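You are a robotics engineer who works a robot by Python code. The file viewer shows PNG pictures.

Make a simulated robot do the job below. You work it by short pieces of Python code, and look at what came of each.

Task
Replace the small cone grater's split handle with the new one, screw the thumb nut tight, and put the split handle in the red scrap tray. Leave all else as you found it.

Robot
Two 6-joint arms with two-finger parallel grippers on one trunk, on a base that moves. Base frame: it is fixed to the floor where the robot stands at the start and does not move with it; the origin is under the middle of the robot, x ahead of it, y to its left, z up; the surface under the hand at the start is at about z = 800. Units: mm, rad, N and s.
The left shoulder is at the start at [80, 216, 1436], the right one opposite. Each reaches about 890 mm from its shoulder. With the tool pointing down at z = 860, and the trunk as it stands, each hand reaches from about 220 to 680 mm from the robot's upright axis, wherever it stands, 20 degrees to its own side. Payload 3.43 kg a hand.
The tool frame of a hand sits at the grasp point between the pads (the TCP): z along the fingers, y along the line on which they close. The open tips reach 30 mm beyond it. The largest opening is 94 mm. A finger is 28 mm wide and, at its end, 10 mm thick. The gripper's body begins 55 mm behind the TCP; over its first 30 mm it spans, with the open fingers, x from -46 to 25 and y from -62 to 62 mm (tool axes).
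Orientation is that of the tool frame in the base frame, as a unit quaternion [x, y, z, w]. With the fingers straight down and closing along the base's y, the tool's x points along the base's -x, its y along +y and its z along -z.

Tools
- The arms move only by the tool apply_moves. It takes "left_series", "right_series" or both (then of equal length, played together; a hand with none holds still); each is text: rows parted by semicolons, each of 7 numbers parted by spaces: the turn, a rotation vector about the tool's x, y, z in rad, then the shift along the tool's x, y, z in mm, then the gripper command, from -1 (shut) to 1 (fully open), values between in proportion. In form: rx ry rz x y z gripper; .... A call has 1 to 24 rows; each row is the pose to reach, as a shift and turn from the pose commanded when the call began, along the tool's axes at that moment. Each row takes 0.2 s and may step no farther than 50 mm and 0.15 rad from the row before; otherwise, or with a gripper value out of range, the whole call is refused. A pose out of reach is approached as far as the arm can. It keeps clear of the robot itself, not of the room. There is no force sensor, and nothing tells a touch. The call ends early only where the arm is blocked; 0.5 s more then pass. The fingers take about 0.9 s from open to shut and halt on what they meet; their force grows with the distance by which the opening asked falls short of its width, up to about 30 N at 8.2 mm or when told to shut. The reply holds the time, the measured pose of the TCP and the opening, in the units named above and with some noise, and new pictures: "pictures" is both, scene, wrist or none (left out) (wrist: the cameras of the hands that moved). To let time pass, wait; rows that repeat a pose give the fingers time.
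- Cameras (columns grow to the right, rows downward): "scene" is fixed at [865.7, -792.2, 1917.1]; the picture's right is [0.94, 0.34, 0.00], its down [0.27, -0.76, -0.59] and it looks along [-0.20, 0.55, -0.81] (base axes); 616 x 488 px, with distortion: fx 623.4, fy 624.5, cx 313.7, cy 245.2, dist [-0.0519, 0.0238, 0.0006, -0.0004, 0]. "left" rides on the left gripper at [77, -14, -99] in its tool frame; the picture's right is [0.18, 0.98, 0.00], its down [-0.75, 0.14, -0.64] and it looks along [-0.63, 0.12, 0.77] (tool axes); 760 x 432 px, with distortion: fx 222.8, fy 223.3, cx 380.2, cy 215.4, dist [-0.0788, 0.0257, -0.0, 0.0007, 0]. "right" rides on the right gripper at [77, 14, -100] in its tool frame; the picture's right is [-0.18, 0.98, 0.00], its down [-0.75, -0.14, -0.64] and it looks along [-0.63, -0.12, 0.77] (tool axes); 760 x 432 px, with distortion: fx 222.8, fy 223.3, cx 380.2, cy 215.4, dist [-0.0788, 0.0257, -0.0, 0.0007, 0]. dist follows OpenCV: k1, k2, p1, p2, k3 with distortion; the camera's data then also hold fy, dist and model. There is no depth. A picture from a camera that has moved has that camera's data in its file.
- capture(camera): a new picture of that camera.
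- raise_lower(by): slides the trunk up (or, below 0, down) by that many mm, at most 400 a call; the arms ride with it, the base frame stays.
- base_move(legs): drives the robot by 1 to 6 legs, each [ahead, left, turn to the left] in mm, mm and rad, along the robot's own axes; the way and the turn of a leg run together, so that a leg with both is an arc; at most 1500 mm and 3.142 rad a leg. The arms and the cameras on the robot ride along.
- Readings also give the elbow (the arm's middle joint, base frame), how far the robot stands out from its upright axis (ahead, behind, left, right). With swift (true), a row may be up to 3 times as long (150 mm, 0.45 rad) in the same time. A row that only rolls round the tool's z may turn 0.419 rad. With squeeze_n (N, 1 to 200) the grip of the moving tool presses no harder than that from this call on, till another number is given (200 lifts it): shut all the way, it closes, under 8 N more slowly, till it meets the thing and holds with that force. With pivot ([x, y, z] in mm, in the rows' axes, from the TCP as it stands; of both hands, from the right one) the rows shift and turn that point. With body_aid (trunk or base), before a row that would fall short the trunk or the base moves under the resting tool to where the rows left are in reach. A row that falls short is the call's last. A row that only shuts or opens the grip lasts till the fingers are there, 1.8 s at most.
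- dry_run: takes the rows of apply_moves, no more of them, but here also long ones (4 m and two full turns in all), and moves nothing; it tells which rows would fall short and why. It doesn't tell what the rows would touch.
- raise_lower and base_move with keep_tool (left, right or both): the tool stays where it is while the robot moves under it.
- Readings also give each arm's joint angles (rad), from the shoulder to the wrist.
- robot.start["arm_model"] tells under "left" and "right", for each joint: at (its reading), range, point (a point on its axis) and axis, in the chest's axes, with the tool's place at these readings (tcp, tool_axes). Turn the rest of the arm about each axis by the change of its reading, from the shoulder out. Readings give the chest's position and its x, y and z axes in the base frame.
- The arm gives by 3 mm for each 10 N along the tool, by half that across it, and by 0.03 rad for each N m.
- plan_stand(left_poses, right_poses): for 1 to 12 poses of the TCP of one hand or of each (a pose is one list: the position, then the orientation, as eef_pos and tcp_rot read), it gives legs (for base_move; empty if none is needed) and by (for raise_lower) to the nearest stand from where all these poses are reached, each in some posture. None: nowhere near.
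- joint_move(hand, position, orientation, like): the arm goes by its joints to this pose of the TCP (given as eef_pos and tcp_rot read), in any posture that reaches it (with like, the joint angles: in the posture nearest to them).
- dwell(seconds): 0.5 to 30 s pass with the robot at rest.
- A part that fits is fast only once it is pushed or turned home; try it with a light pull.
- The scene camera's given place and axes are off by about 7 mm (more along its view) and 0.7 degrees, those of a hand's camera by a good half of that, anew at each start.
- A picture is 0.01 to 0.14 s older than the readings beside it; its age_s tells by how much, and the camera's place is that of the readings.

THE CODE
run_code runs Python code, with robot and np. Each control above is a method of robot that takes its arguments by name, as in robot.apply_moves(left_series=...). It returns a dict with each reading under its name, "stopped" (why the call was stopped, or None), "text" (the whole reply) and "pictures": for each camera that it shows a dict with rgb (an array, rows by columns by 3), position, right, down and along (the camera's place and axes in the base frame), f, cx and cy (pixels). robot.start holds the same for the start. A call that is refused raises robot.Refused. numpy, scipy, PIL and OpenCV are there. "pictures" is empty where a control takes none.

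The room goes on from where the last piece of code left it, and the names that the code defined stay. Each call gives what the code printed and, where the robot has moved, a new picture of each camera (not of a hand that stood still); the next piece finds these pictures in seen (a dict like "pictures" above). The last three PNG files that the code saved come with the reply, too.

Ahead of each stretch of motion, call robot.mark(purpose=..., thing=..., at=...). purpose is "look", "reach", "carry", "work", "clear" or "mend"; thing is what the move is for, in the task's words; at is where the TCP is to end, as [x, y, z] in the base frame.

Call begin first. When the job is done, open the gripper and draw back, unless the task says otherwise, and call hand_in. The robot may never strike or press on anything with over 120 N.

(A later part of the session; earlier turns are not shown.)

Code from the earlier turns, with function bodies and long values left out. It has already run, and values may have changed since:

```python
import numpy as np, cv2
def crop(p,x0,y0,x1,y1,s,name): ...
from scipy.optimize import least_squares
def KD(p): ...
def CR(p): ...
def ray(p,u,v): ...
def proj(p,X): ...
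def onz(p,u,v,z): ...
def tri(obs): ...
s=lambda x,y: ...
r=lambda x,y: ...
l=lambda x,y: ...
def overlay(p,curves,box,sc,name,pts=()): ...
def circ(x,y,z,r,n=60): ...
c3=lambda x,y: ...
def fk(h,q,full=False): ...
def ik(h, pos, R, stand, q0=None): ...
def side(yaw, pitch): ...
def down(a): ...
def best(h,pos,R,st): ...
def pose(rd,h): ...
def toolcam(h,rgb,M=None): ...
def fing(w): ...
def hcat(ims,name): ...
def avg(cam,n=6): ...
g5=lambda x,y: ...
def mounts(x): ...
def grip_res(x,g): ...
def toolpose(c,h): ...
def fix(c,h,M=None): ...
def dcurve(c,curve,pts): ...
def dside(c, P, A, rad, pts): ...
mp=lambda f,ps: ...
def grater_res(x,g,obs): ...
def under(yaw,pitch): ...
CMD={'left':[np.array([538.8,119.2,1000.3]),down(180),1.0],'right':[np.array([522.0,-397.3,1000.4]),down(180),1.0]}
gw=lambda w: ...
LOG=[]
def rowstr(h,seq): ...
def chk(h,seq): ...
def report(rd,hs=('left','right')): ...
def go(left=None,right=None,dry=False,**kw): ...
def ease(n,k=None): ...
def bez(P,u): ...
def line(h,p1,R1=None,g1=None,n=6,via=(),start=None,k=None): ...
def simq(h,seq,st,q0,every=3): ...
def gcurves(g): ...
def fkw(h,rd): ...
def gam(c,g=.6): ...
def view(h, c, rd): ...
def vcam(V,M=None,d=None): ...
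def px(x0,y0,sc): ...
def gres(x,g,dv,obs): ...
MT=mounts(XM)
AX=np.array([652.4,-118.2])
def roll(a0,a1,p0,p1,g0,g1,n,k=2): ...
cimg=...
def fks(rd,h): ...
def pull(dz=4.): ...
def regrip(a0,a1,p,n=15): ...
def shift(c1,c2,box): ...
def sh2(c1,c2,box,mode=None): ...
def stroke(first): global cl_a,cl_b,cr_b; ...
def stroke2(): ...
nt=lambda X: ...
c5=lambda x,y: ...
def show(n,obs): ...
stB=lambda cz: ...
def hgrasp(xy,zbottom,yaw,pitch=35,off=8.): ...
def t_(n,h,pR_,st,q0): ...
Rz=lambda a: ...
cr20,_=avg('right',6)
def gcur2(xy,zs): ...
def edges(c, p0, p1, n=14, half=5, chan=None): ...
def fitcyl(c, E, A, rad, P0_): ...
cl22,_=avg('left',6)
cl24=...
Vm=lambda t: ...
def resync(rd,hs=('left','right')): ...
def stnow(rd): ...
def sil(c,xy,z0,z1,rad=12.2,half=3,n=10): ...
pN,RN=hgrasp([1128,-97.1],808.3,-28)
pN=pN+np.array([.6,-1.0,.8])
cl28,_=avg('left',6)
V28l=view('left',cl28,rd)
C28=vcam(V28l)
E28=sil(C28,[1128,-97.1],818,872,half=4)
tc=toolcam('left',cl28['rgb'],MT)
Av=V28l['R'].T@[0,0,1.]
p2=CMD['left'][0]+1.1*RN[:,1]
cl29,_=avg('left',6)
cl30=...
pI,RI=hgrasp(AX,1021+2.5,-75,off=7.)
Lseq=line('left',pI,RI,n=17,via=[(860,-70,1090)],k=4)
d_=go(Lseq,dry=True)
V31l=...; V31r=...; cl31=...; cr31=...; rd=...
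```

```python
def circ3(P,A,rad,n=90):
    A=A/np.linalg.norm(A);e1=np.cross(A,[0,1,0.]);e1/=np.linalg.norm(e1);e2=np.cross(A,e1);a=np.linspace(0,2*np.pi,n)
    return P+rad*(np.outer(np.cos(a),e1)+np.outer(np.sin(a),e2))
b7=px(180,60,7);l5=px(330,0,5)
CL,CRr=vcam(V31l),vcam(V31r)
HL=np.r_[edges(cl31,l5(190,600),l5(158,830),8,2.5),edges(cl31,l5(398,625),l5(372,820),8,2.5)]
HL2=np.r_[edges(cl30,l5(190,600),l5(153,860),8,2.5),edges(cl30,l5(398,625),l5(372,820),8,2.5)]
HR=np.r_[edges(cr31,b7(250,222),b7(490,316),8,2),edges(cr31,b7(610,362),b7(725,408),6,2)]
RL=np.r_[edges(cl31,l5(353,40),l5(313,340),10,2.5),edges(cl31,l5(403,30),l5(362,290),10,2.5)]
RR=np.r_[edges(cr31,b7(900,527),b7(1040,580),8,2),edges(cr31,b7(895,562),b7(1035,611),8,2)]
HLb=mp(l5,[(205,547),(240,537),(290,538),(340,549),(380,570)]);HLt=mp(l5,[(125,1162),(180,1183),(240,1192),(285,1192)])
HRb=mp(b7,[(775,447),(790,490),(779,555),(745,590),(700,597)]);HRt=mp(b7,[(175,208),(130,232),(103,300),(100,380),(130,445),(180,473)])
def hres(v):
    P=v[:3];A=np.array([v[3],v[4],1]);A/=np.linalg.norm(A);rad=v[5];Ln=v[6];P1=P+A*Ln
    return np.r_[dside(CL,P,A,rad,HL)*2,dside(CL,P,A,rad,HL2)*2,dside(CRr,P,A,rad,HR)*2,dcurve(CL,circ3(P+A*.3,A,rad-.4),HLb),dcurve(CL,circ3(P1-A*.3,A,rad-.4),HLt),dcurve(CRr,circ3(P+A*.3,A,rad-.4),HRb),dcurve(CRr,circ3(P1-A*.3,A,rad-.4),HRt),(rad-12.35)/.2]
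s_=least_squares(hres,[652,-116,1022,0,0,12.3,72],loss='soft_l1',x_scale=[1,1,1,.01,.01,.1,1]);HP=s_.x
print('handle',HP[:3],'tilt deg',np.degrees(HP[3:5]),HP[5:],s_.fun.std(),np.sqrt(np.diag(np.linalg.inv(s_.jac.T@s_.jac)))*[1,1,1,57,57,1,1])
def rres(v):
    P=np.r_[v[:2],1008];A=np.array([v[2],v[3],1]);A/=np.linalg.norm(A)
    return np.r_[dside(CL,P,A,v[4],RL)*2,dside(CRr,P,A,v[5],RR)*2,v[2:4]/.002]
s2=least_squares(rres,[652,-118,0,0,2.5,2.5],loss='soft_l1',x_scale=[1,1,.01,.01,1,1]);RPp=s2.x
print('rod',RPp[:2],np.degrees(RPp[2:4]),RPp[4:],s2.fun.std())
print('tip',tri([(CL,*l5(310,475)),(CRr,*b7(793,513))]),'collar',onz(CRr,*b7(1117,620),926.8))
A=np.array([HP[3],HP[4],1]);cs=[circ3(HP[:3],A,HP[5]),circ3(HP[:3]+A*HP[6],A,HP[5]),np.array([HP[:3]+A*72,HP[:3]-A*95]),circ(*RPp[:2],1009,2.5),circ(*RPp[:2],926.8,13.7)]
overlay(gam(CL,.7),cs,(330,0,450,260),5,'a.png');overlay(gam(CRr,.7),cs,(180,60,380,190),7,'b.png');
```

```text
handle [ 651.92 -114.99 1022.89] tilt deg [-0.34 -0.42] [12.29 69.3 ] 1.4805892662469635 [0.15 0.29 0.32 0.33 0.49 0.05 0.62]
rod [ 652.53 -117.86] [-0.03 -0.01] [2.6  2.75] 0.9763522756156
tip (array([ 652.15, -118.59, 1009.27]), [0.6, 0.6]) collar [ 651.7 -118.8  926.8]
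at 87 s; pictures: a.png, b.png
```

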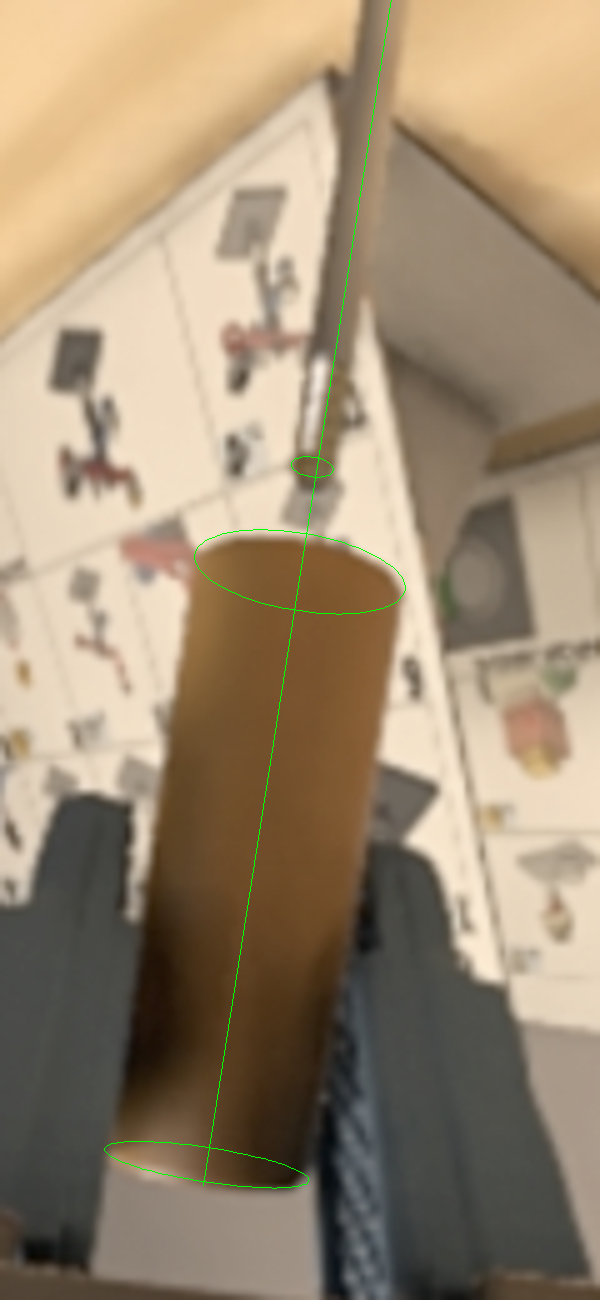

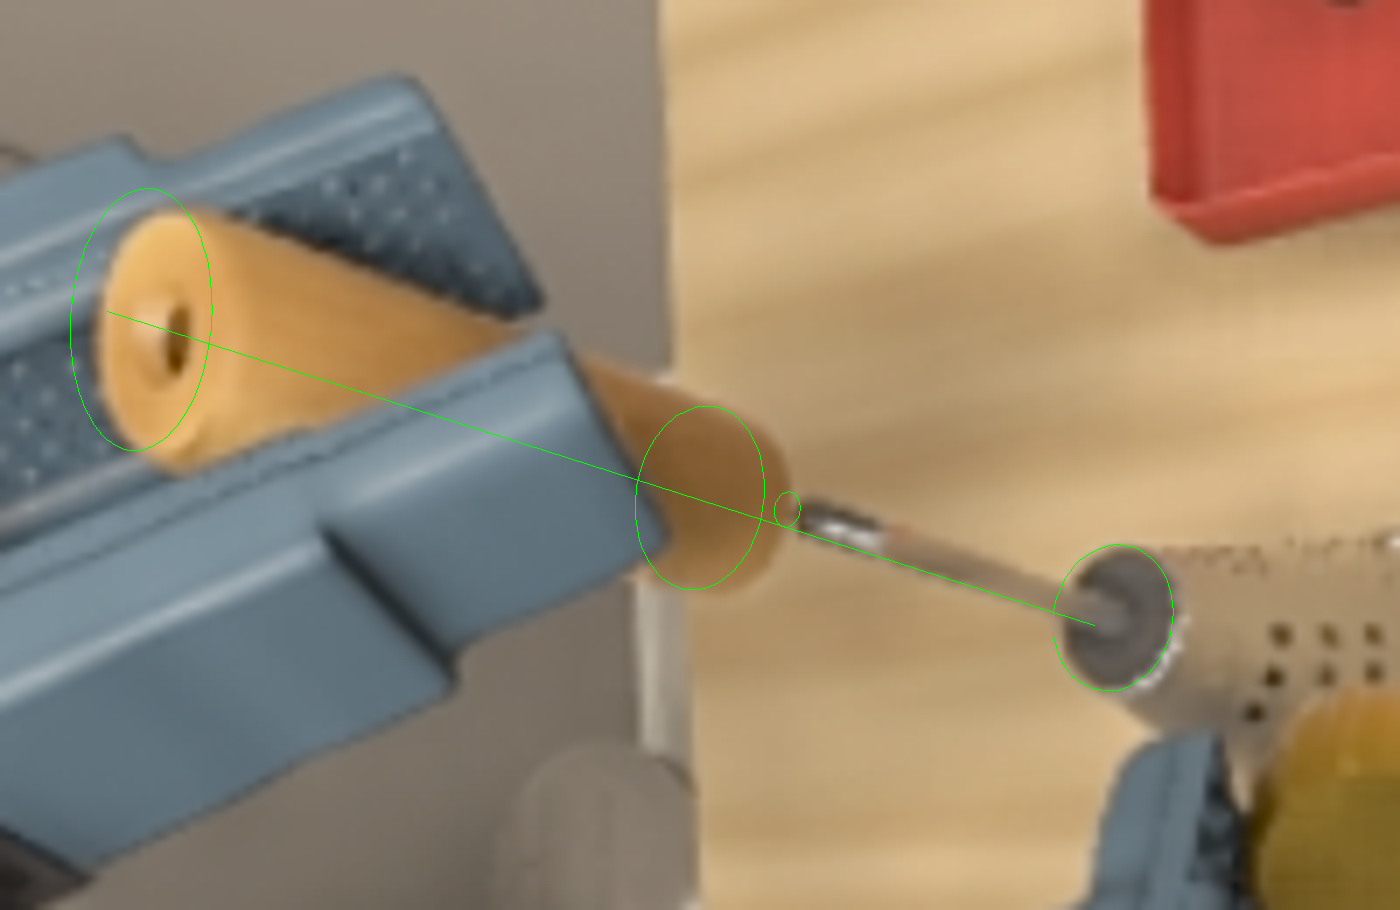

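```python
COL=mp(b7,[(1122,546),(1080,568),(1062,625),(1078,675),(1110,690),(1160,570),(1176,612),(1155,668)])
def jres(v,parts=False):
    P=v[:3];A=np.array([v[3],v[4],1]);A/=np.linalg.norm(A);rad=v[5];Ln=v[6];P1=P+A*Ln
    Q=np.r_[v[7:9],v[9]];Z=np.array([0,0,1.])
    CL=vcam(V31l,d=np.r_[0,0,0,v[18:21]]);CRr=vcam(V31r,d=v[12:18])
    out=[dside(CL,P,A,rad,HL)*2,dside(CL,P,A,rad,HL2)*2,dside(CRr,P,A,rad,HR)*2,dcurve(CL,circ3(P+A*.4,A,rad-.4),HLb)*2,dcurve(CL,circ3(P1-A*.4,A,rad-.4),HLt)*2,dcurve(CRr,circ3(P+A*.4,A,rad-.4),HRb)*2,dcurve(CRr,circ3(P1-A*.4,A,rad-.4),HRt)*2,
      (proj(CRr,P1)[0]-b7(161,335))*1.5,dside(CL,Q,Z,v[10],RL)*1.5,dside(CRr,Q,Z,v[11],RR)*1.5,(proj(CL,Q)[0]-l5(310,472)),(proj(CRr,Q)[0]-b7(793,513))*.5,dcurve(CRr,circ(Q[0],Q[1],926.8,13.2),COL)*1.5,
      [(rad-12.35)/.2,(Ln-71.5)/1],v[12:15]/2,v[15:18]/.004,v[18:21]/.003]
    return out if parts else np.concatenate(out)
s_=least_squares(jres,np.r_[651,-115,1021,0,0,12.3,71,652.4,-118.2,1009,2.6,2.6,np.zeros(9)],x_scale=np.r_[1,1,1,.01,.01,.1,1,1,1,1,1,1,1,1,1,[.003]*6]);J=s_.x
Cov=np.linalg.inv(s_.jac.T@s_.jac)
print('handle',J[:3],'tilt',np.degrees(J[3:5]),'+-',np.degrees(np.sqrt(np.diag(Cov)[3:5])),J[5:7],'rod',J[7:12],'cam',J[12:15],np.degrees(J[15:21]))
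print('offset handle-rod',J[:2]-J[7:9],[round(float(np.sqrt(Cov[i,i]+Cov[i+7,i+7]-2*Cov[i,i+7])),2) for i in(0,1)]);print([round(float(np.sqrt(np.mean(np.square(o)))),2) for o in jres(J,True)])
A=np.array([J[3],J[4],1]);cs=[circ3(J[:3],A,J[5]),circ3(J[:3]+A*J[6],A,J[5]),np.array([J[:3]+A*72,J[:3]-A*95]),circ(*J[7:10],2.5),circ(*J[7:9],926.8,13.2)]
overlay(gam(vcam(V31l,d=np.r_[0,0,0,J[18:21]]),.7),cs,(330,0,450,260),5,'a.png');overlay(gam(vcam(V31r,d=J[12:18]),.7),cs,(180,60,380,190),7,'b.png');
```

```text
handle [ 653.26 -118.14 1021.81] tilt [-0.47 -0.46] +- [0.3  0.47] [12.64 71.81] rod [ 654.02 -120.91 1008.21    2.72    2.75] cam [ 2.13 -2.54  4.02] [-0.15  0.41 -0.11  0.08 -0.15  0.01]
offset handle-rod [-0.76  2.77] [0.21, 0.41]
[0.62, 0.28, 0.5, 0.69, 0.97, 0.56, 1.21, 0.42, 1.01, 0.2, 0.43, 0.82, 0.76, 1.06, 1.5, 1.13, 0.58]
at 87 s; pictures: a.png, b.png
```

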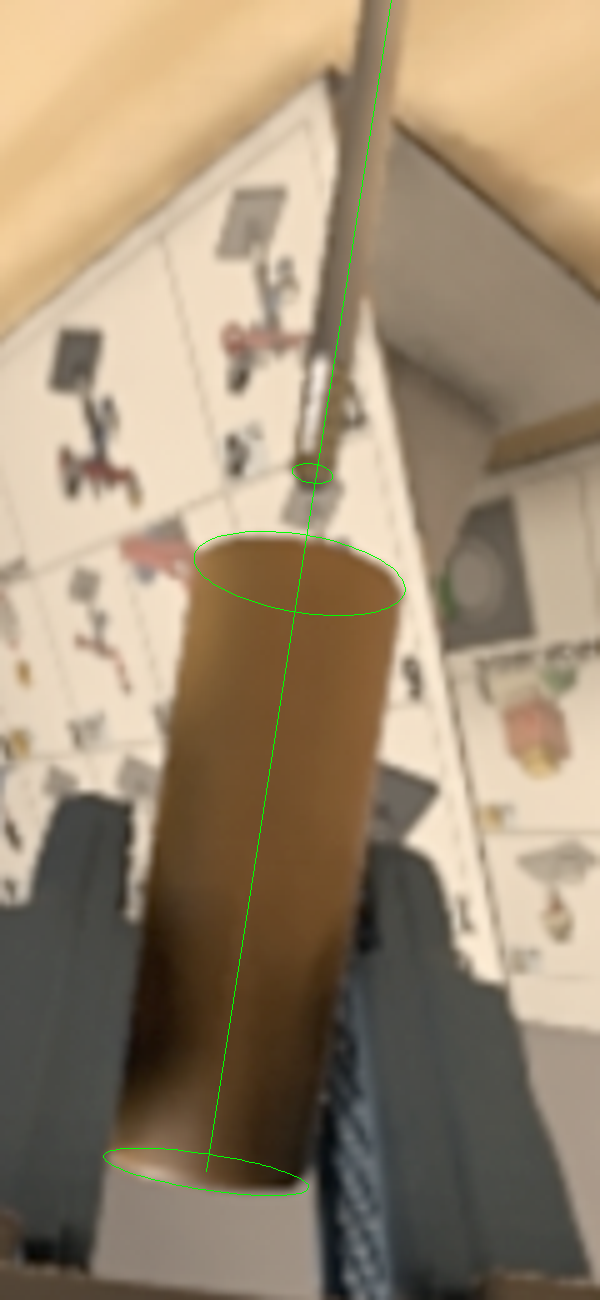

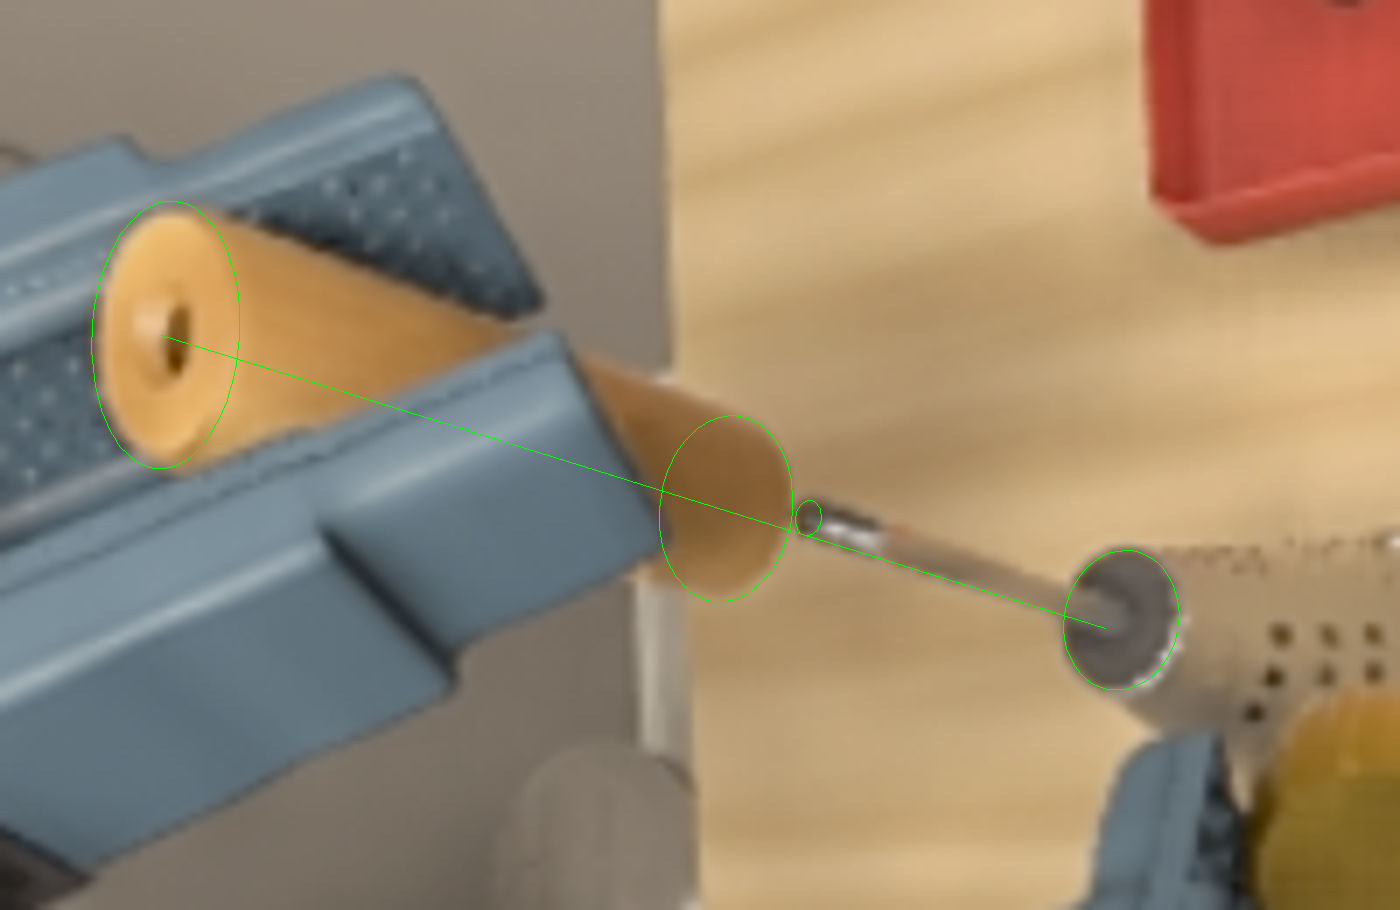

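```python
p1=CMD['left'][0]+[.7,-2.8,-9]
rd=go(left=line('left',p1,n=3,k=1))
cl32,_=avg('left',8);cr32,_=avg('right',8);V32l=view('left',cl32,rd)
CRj=vcam(V31r,d=J[12:18])
# handle shift seen by the (still) right camera, rod shift seen by the left camera
CRj2=dict(CRj);CRj2['rgb']=cr32['rgb']
Hn=J[:3]+[.7,-2.8,-9]
cs=[circ3(Hn,A,J[5]),circ3(Hn+A*J[6],A,J[5]),np.array([Hn+A*72,Hn-A*85]),circ(*J[7:9],926.8,13.2)]
overlay(gam(CRj2,.7),cs,(180,60,380,190),7,'b.png')
CLj=vcam(V31l,d=np.r_[0,0,0,J[18:21]]);CLj['rgb']=cl32['rgb']
overlay(gam(CLj,.7),[circ3(J[:3],A,J[5]),np.array([J[:3]+A*72,J[:3]-A*85]),circ(*(J[7:10]-[.7,-2.8,-9]),2.6)],(350,20,440,150),9,'a.png');
print(sh2(cr31,cr32,(330,135,370,165)))
```

```text
t 87.9 stopped None chest [262.0, -7.5, 1496.4]
  left [ 650.4 -113.2 1069.6] err [-0.89  1.04  1.1 ] rot err deg [-0.04 -0.23  0.05] w 28.4 q [0.229, -0.536, 0.0, 2.286, 0.77, -1.152, -0.991]
  right [ 548.4 -204.8 1060.7] err [1.4 0.4 1. ] rot err deg [0. 0. 0.] w 25.6 q [-0.644, -0.365, 0.0, 2.269, 0.126, -1.183, -2.852]
(array([-0.05,  0.  ]), 0.997)
at 88 s; pictures: scene, left, b.png, a.png
```

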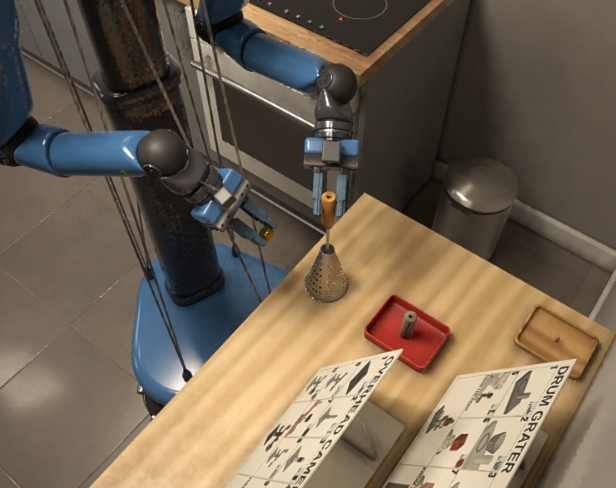

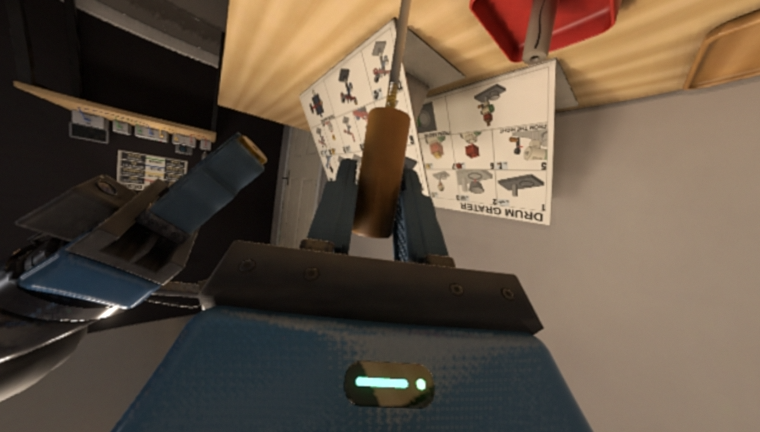

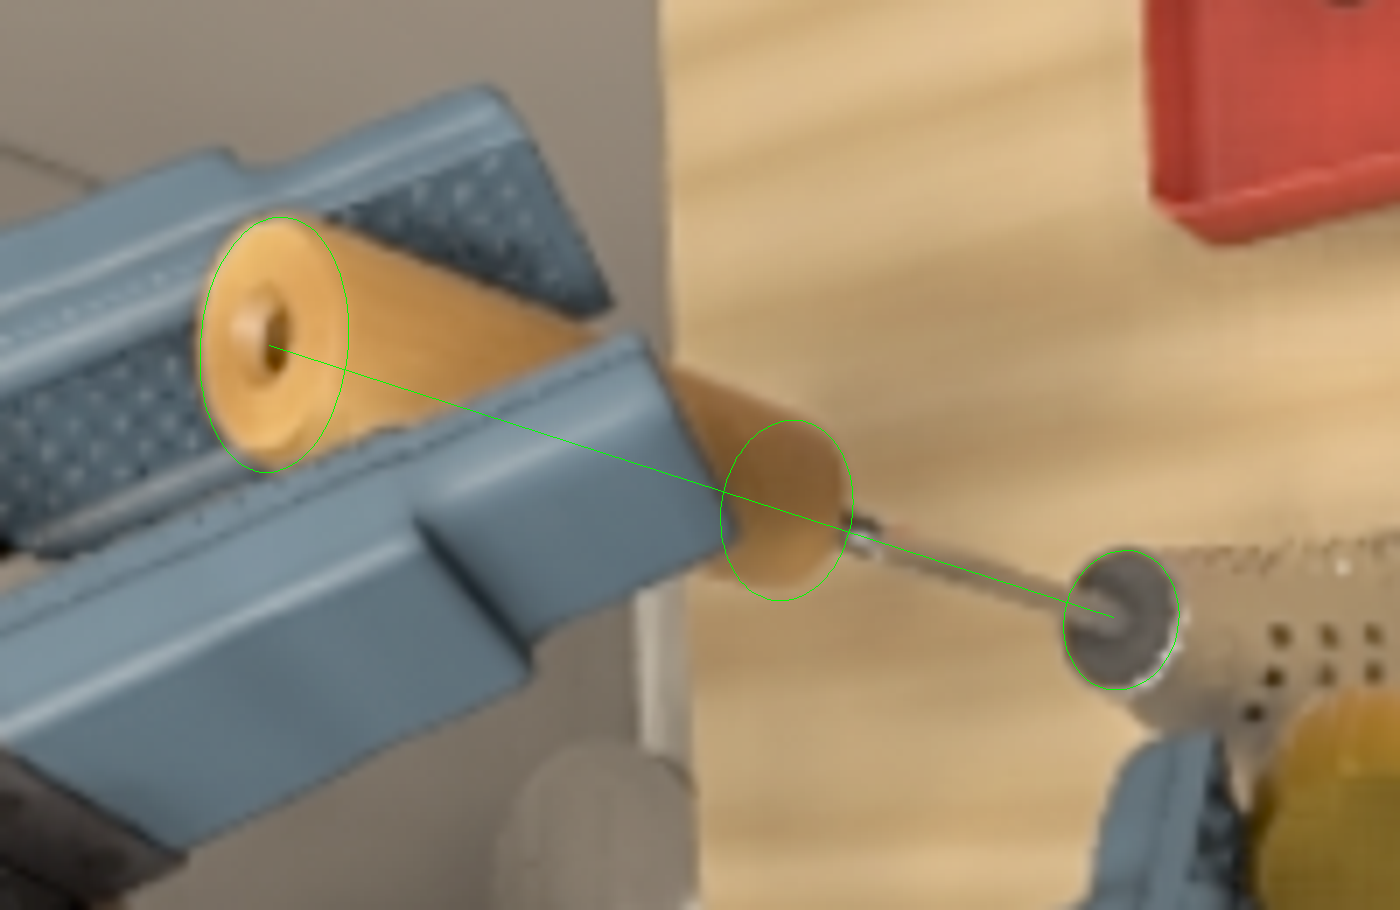

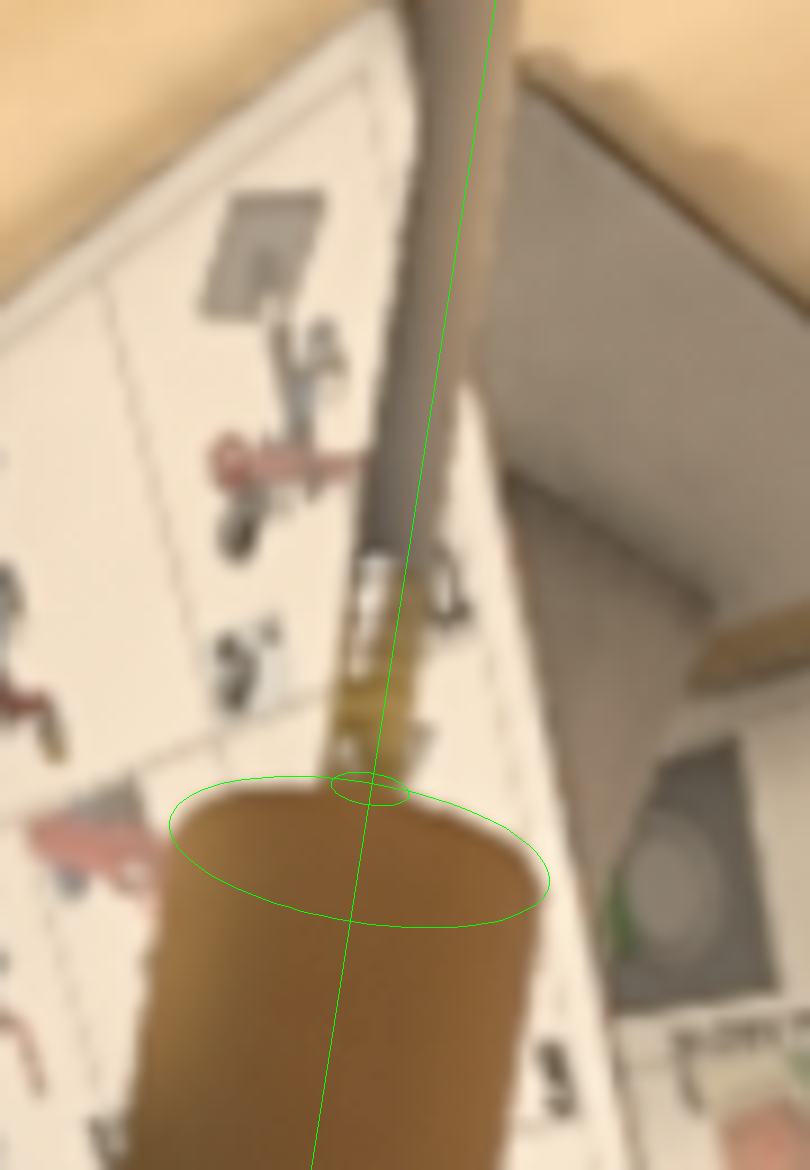

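```python
p1=CMD['left'][0]+[-.5,.5,0]
rd=go(left=[(p1+[0,0,-d],RI,-1) for d in(2,4.5,7.5,10.5,13)])
cl33,_=avg('left',6);cr33,_=avg('right',6)
print('cone',sh2(cr31,cr33,(330,135,370,165)),'handle in hand',sh2(cl32,cl33,(358,170,400,245)),fks(LOG[-2],'left'),fks(rd,'left'))
hcat([cimg(cl32,(340,0,450,250),4,.7),cimg(cl33,(340,0,450,250),4,.7)],'a.png');crop(cr33,180,60,380,190,6,'b.png')
```

```text
t 89.3 stopped None chest [262.0, -7.5, 1496.4]
  left [ 650.6 -113.7 1054.7] err [-0.19  0.04 -0.8 ] rot err deg [ 0.03 -0.22  0.24] w 28.4 q [0.223, -0.539, 0.0, 2.248, 0.78, -1.119, -1.021]
  right [ 548.3 -204.8 1060.8] err [1.3 0.4 1.1] rot err deg [0. 0. 0.] w 25.6 q [-0.644, -0.365, 0.0, 2.269, 0.126, -1.183, -2.852]
cone (array([-0.08,  0.04]), 0.993) handle in hand (array([0.14, 0.11]), 0.996) [ 651.07 -112.8  1068.84] [ 650.26 -113.47 1056.11]
at 89 s; pictures: scene, left, a.png, b.png
```

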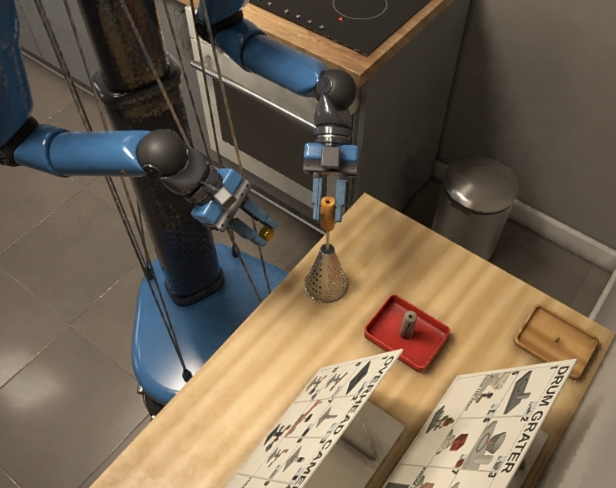

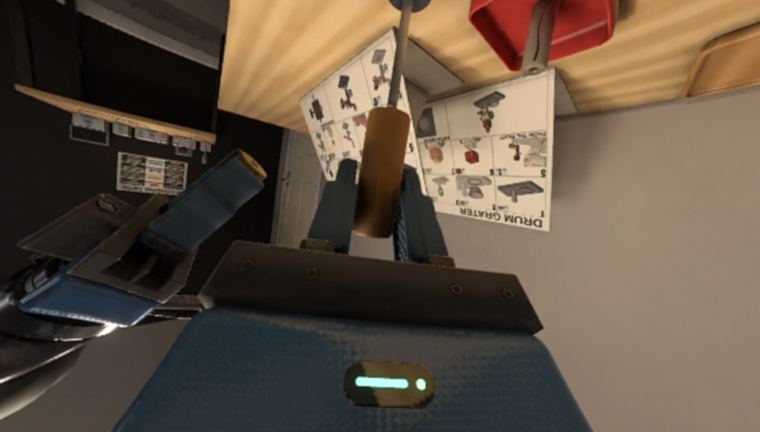

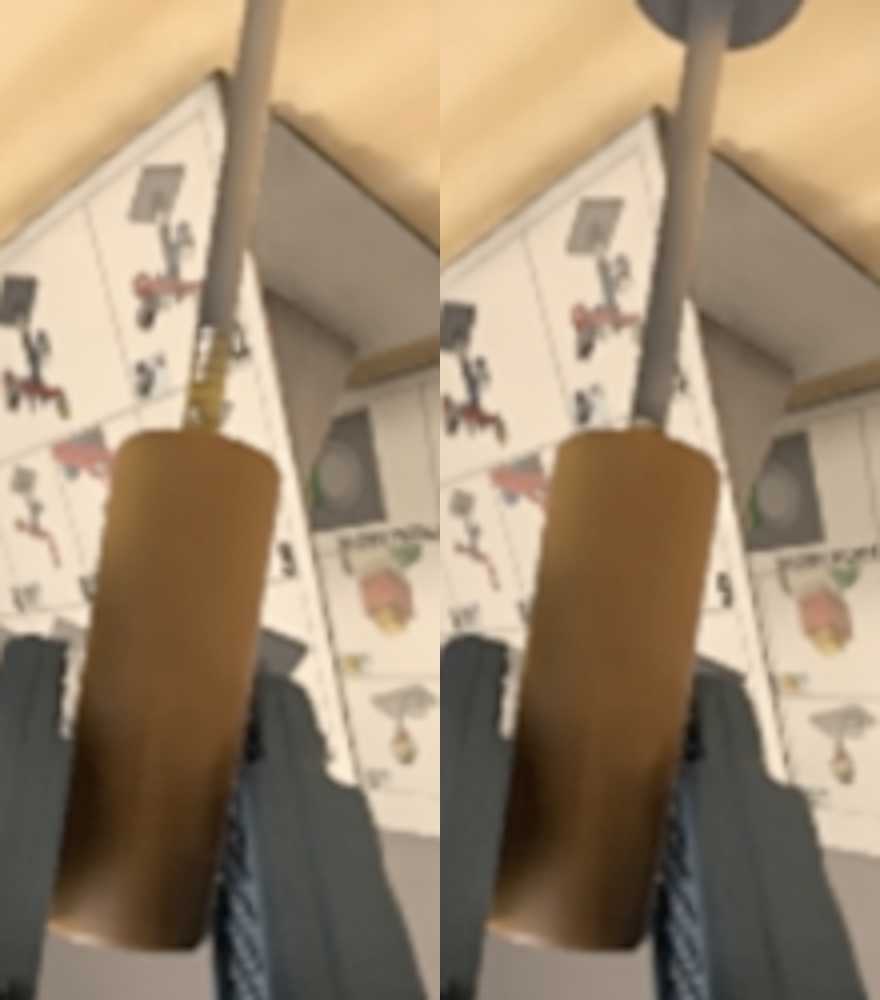

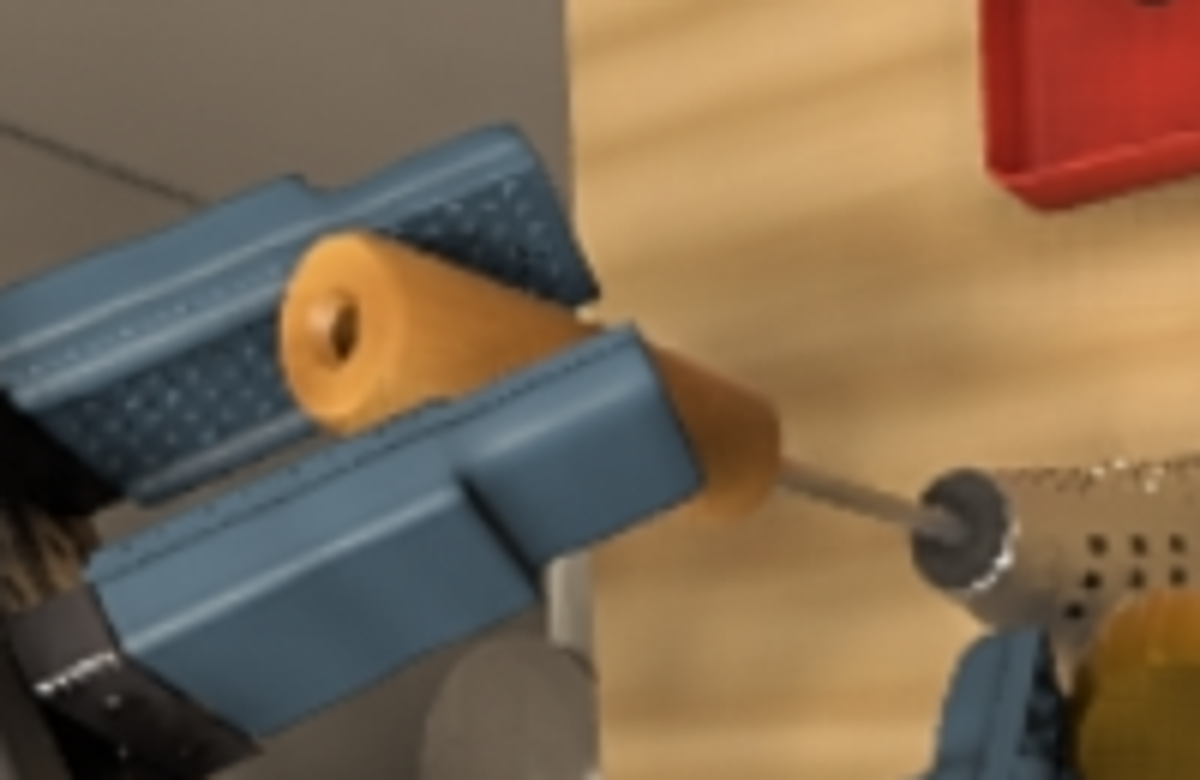

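```python
pS=np.r_[CMD['left'][0][:2],981.0]
rd=go(left=line('left',pS+[0,0,6],n=7,k=2)+[(pS+[0,0,2.5],RI,-1),(pS,RI,-1)])
cl34,_=avg('left',6);cr34,_=avg('right',6)
print('cone',sh2(cr31,cr34,(362,135,395,157)),'handle in hand',sh2(cl33,cl34,(358,170,400,225)),fks(rd,'left'))
hcat([cimg(cl22,(330,70,440,265),5,.7),cimg(cl34,(330,70,440,265),5,.7)],'a.png');crop(cr34,230,80,410,190,6,'b.png')
```

```text
t 91.5 stopped None chest [260.3, -6.7, 1496.3]
  left [ 650.2 -114.   982.9] err [-0.59 -0.26  1.9 ] rot err deg [-0.34 -0.13  0.16] w 28.4 q [0.225, -0.52, 0.0, 2.007, 0.881, -0.969, -1.211]
  right [ 548.  -204.4 1060.8] err [1.  0.8 1.1] rot err deg [0. 0. 0.] w 25.6 q [-0.644, -0.365, 0.0, 2.269, 0.126, -1.182, -2.85]
cone (array([ 0.25, -0.1 ]), 0.956) handle in hand (array([0.13, 0.04]), 0.986) [ 648.93 -113.07  983.47]
at 91 s; pictures: scene, left, a.png, b.png
```

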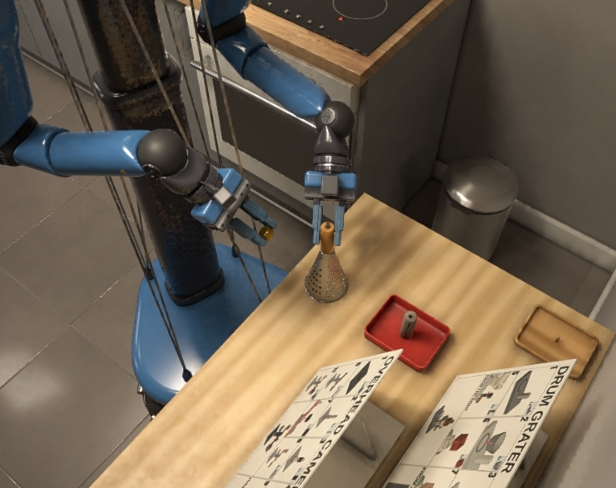

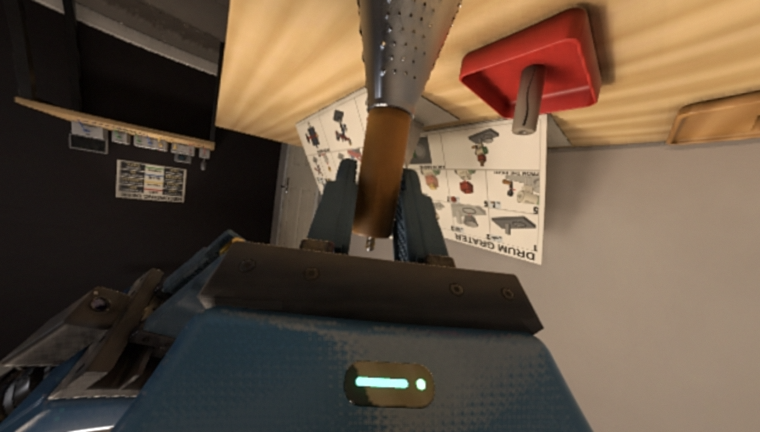

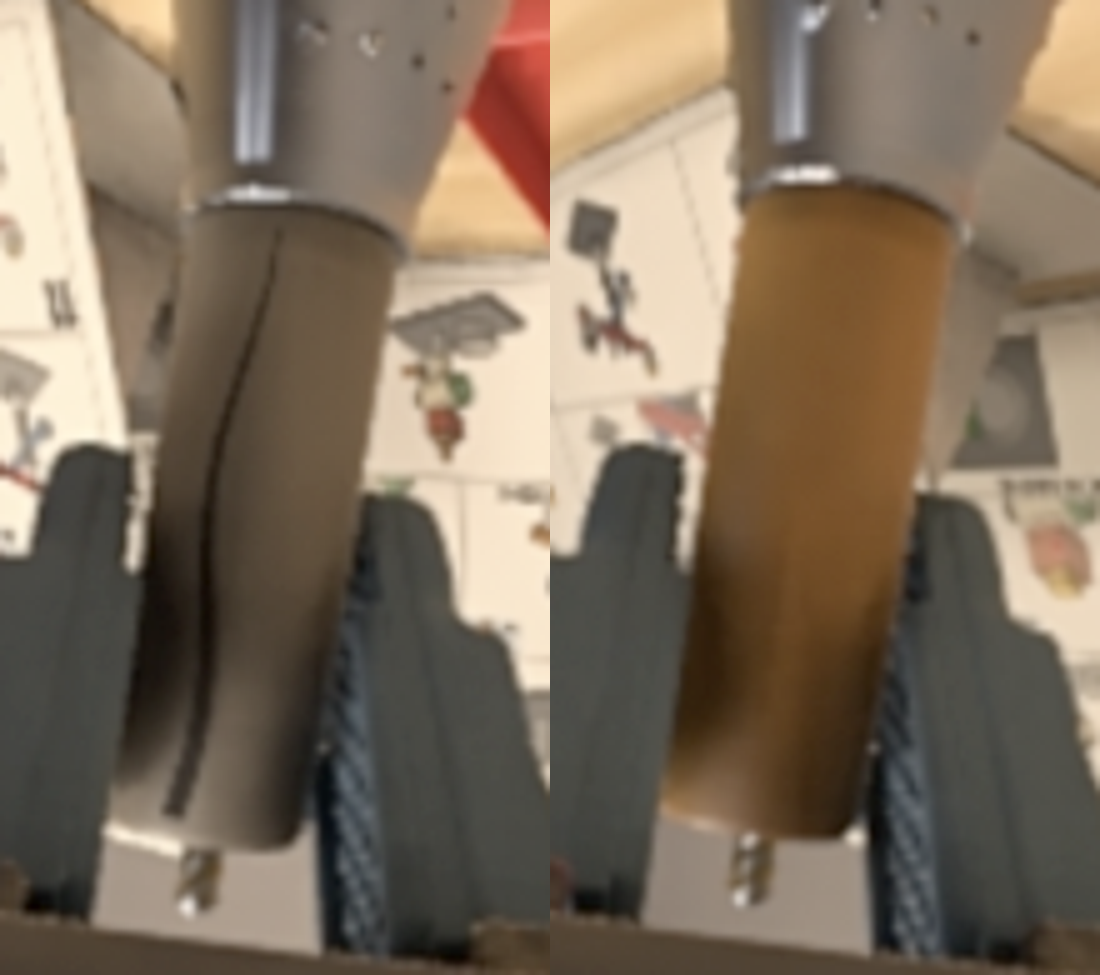

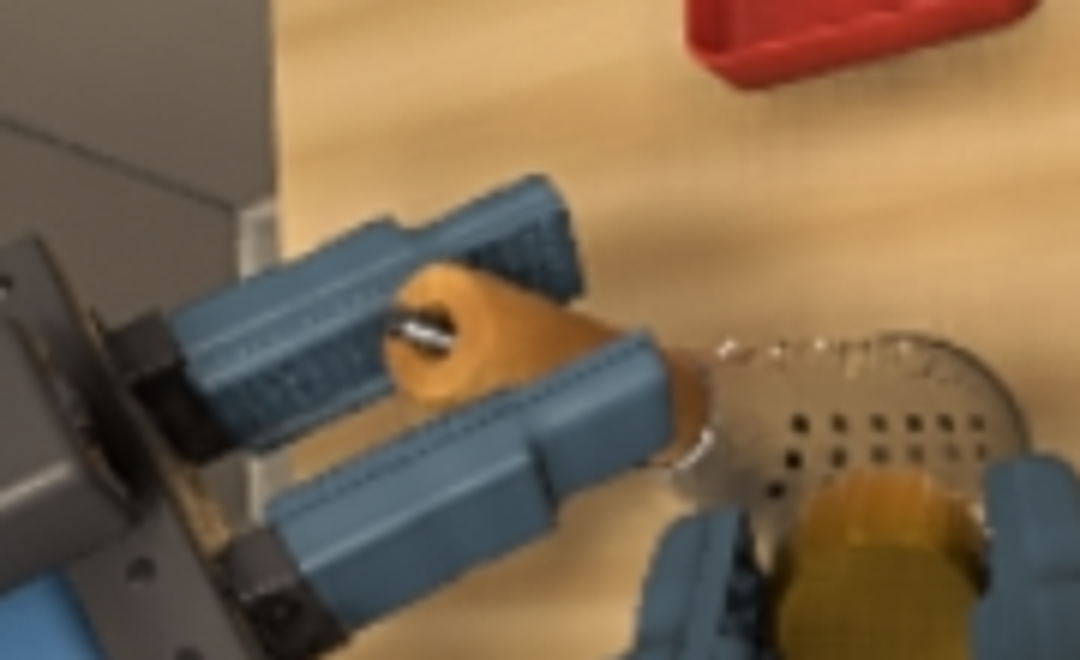

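```python
dirL=np.array([np.cos(np.radians(-75)),np.sin(np.radians(-75))])
pC=np.r_[CMD['left'][0][:2]+3*dirL,898.];RC2=under(-75,30)
L0=(CMD['left'][0]+[0,0,1],RI,gw(50))
Lseq=line('left',pC,RC2,gw(72),n=9,start=L0,k=2);Lseq=[(p,R,max(g,gw(50+5*(i+1))) if i<4 else gw(72)) for i,(p,R,g) in enumerate(Lseq)]
Lseq+=[(pC,RC2,-1)]*4
ANG=357.
pA=np.array([652.3,-117.9,1055.5])-[1.1,.4,1.0]*np.array([.7,.7,.5])
Rseq=line('right',pA,down(ANG),n=13,via=[(610,-160,1062)],k=3)
simq('right',Rseq,stnow(rd),rd['right_joint angles'],2);simq('left',Lseq[:9],stnow(rd),rd['left_joint angles'],4)
d_=go(Lseq,Rseq,dry=True)
```

```text
0 [ 550.14 -202.94 1059.81] [-0.65 -0.34  0.    2.26  0.12 -1.21 -2.85] 0.0 elbow [ 106. -227. 1143.] wrist [ 418. -227. 1215.]
2 [ 565.42 -191.72 1060.18] [-0.69 -0.25  0.    2.22  0.09 -1.36 -2.83] 0.0 elbow [ 142. -229. 1136.] wrist [ 448. -215. 1227.]
4 [ 588.47 -173.97 1060.17] [-0.75 -0.09  0.    2.13  0.05 -1.56 -2.82] 0.0 elbow [ 198. -226. 1132.] wrist [ 497. -194. 1242.]
6 [ 609.81 -156.5  1059.42] [-0.8   0.06  0.    2.    0.03 -1.73 -2.82] 0.0 elbow [ 251. -218. 1137.] wrist [ 545. -172. 1253.]
8 [ 629.42 -139.3  1057.92] [-0.84  0.2   0.    1.85  0.01 -1.86 -2.83] 0.0 elbow [ 299. -206. 1148.] wrist [ 593. -149. 1259.]
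10 [ 645.18 -124.47 1056.  ] [-0.87  0.31  0.    1.68  0.   -1.94 -2.85] 0.0 elbow [ 337. -195. 1163.] wrist [ 634. -128. 1261.]
12 [ 651.53 -118.18 1055.  ] [-0.88  0.36  0.    1.61  0.   -1.97 -2.86] 0.0 elbow [ 353. -189. 1171.] wrist [ 652. -118. 1260.]
0 [ 650.83 -113.88  978.  ] [ 0.23 -0.51  0.    1.98  0.89 -0.96 -1.22] 0.0 elbow [ 322.  176. 1162.] wrist [ 607.   49. 1095.]
4 [ 651.23 -115.39  934.  ] [ 0.24 -0.48  0.    1.8   1.04 -0.88 -1.43] 0.0 elbow [ 332.  170. 1157.] wrist [ 606.   52. 1043.]
8 [ 651.56 -116.64  898.  ] [ 0.26 -0.43  0.    1.62  1.19 -0.83 -1.62] 0.0 elbow [ 345.  162. 1152.] wrist [ 606.   55. 1000.]
left 13 (np.float64(12.0), 0.012)
right 13 (np.float64(14.7), 0.077)
every row is in reach
at 91 s; pictures: scene
```

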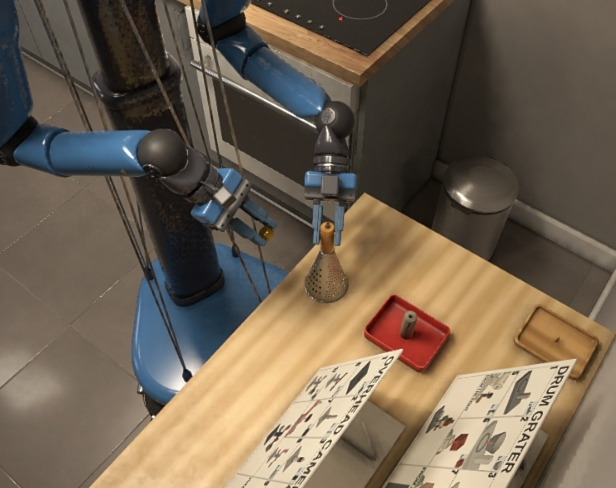

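```python
robot.mark(purpose='clear',thing='new handle',at=[float(v) for v in L0[0]])
rd=go(left=[(CMD['left'][0],RI,gw(50))])
robot.mark(purpose='carry',thing='thumb nut (right hand), with the left hand steadying the cone grater',at=[652.3,-117.9,1055.5])
rd=go(Lseq,Rseq)
cr35,_=avg('right',8);cl35,_=avg('left',4);V35r=view('right',cr35,rd)
hcat([cimg(cr20,(340,50,420,220),7,.7),cimg(cr35,(340,50,420,220),7,.7)],'a.png')
```

```text
t 92.2 stopped None chest [262.1, -7.6, 1496.0]
  left [ 649.2 -114.2  980.1] err [-1.59 -0.46 -0.9 ] rot err deg [0.21 0.09 0.08] w 50.4 q [0.216, -0.52, 0.0, 2.005, 0.871, -0.965, -1.201]
  right [ 548.1 -204.7 1060.6] err [1.1 0.5 0.9] rot err deg [0. 0. 0.] w 25.6 q [-0.644, -0.365, 0.0, 2.269, 0.124, -1.182, -2.85]
t 96.0 stopped None chest [262.1, -7.3, 1496.1]
  left [ 650.2 -116.   896.9] err [-1.36  0.64 -1.1 ] rot err deg [-0.12 -0.01  0.29] w 50.4 q [0.251, -0.438, 0.0, 1.628, 1.197, -0.827, -1.62]
  right [ 652.2 -118.1 1057. ] err [0.67 0.08 2.  ] rot err deg [-0.   -0.11  0.02] w 25.6 q [-0.881, 0.36, 0.0, 1.618, -0.002, -1.976, -2.855]
at 96 s; pictures: scene, right, left, a.png
```

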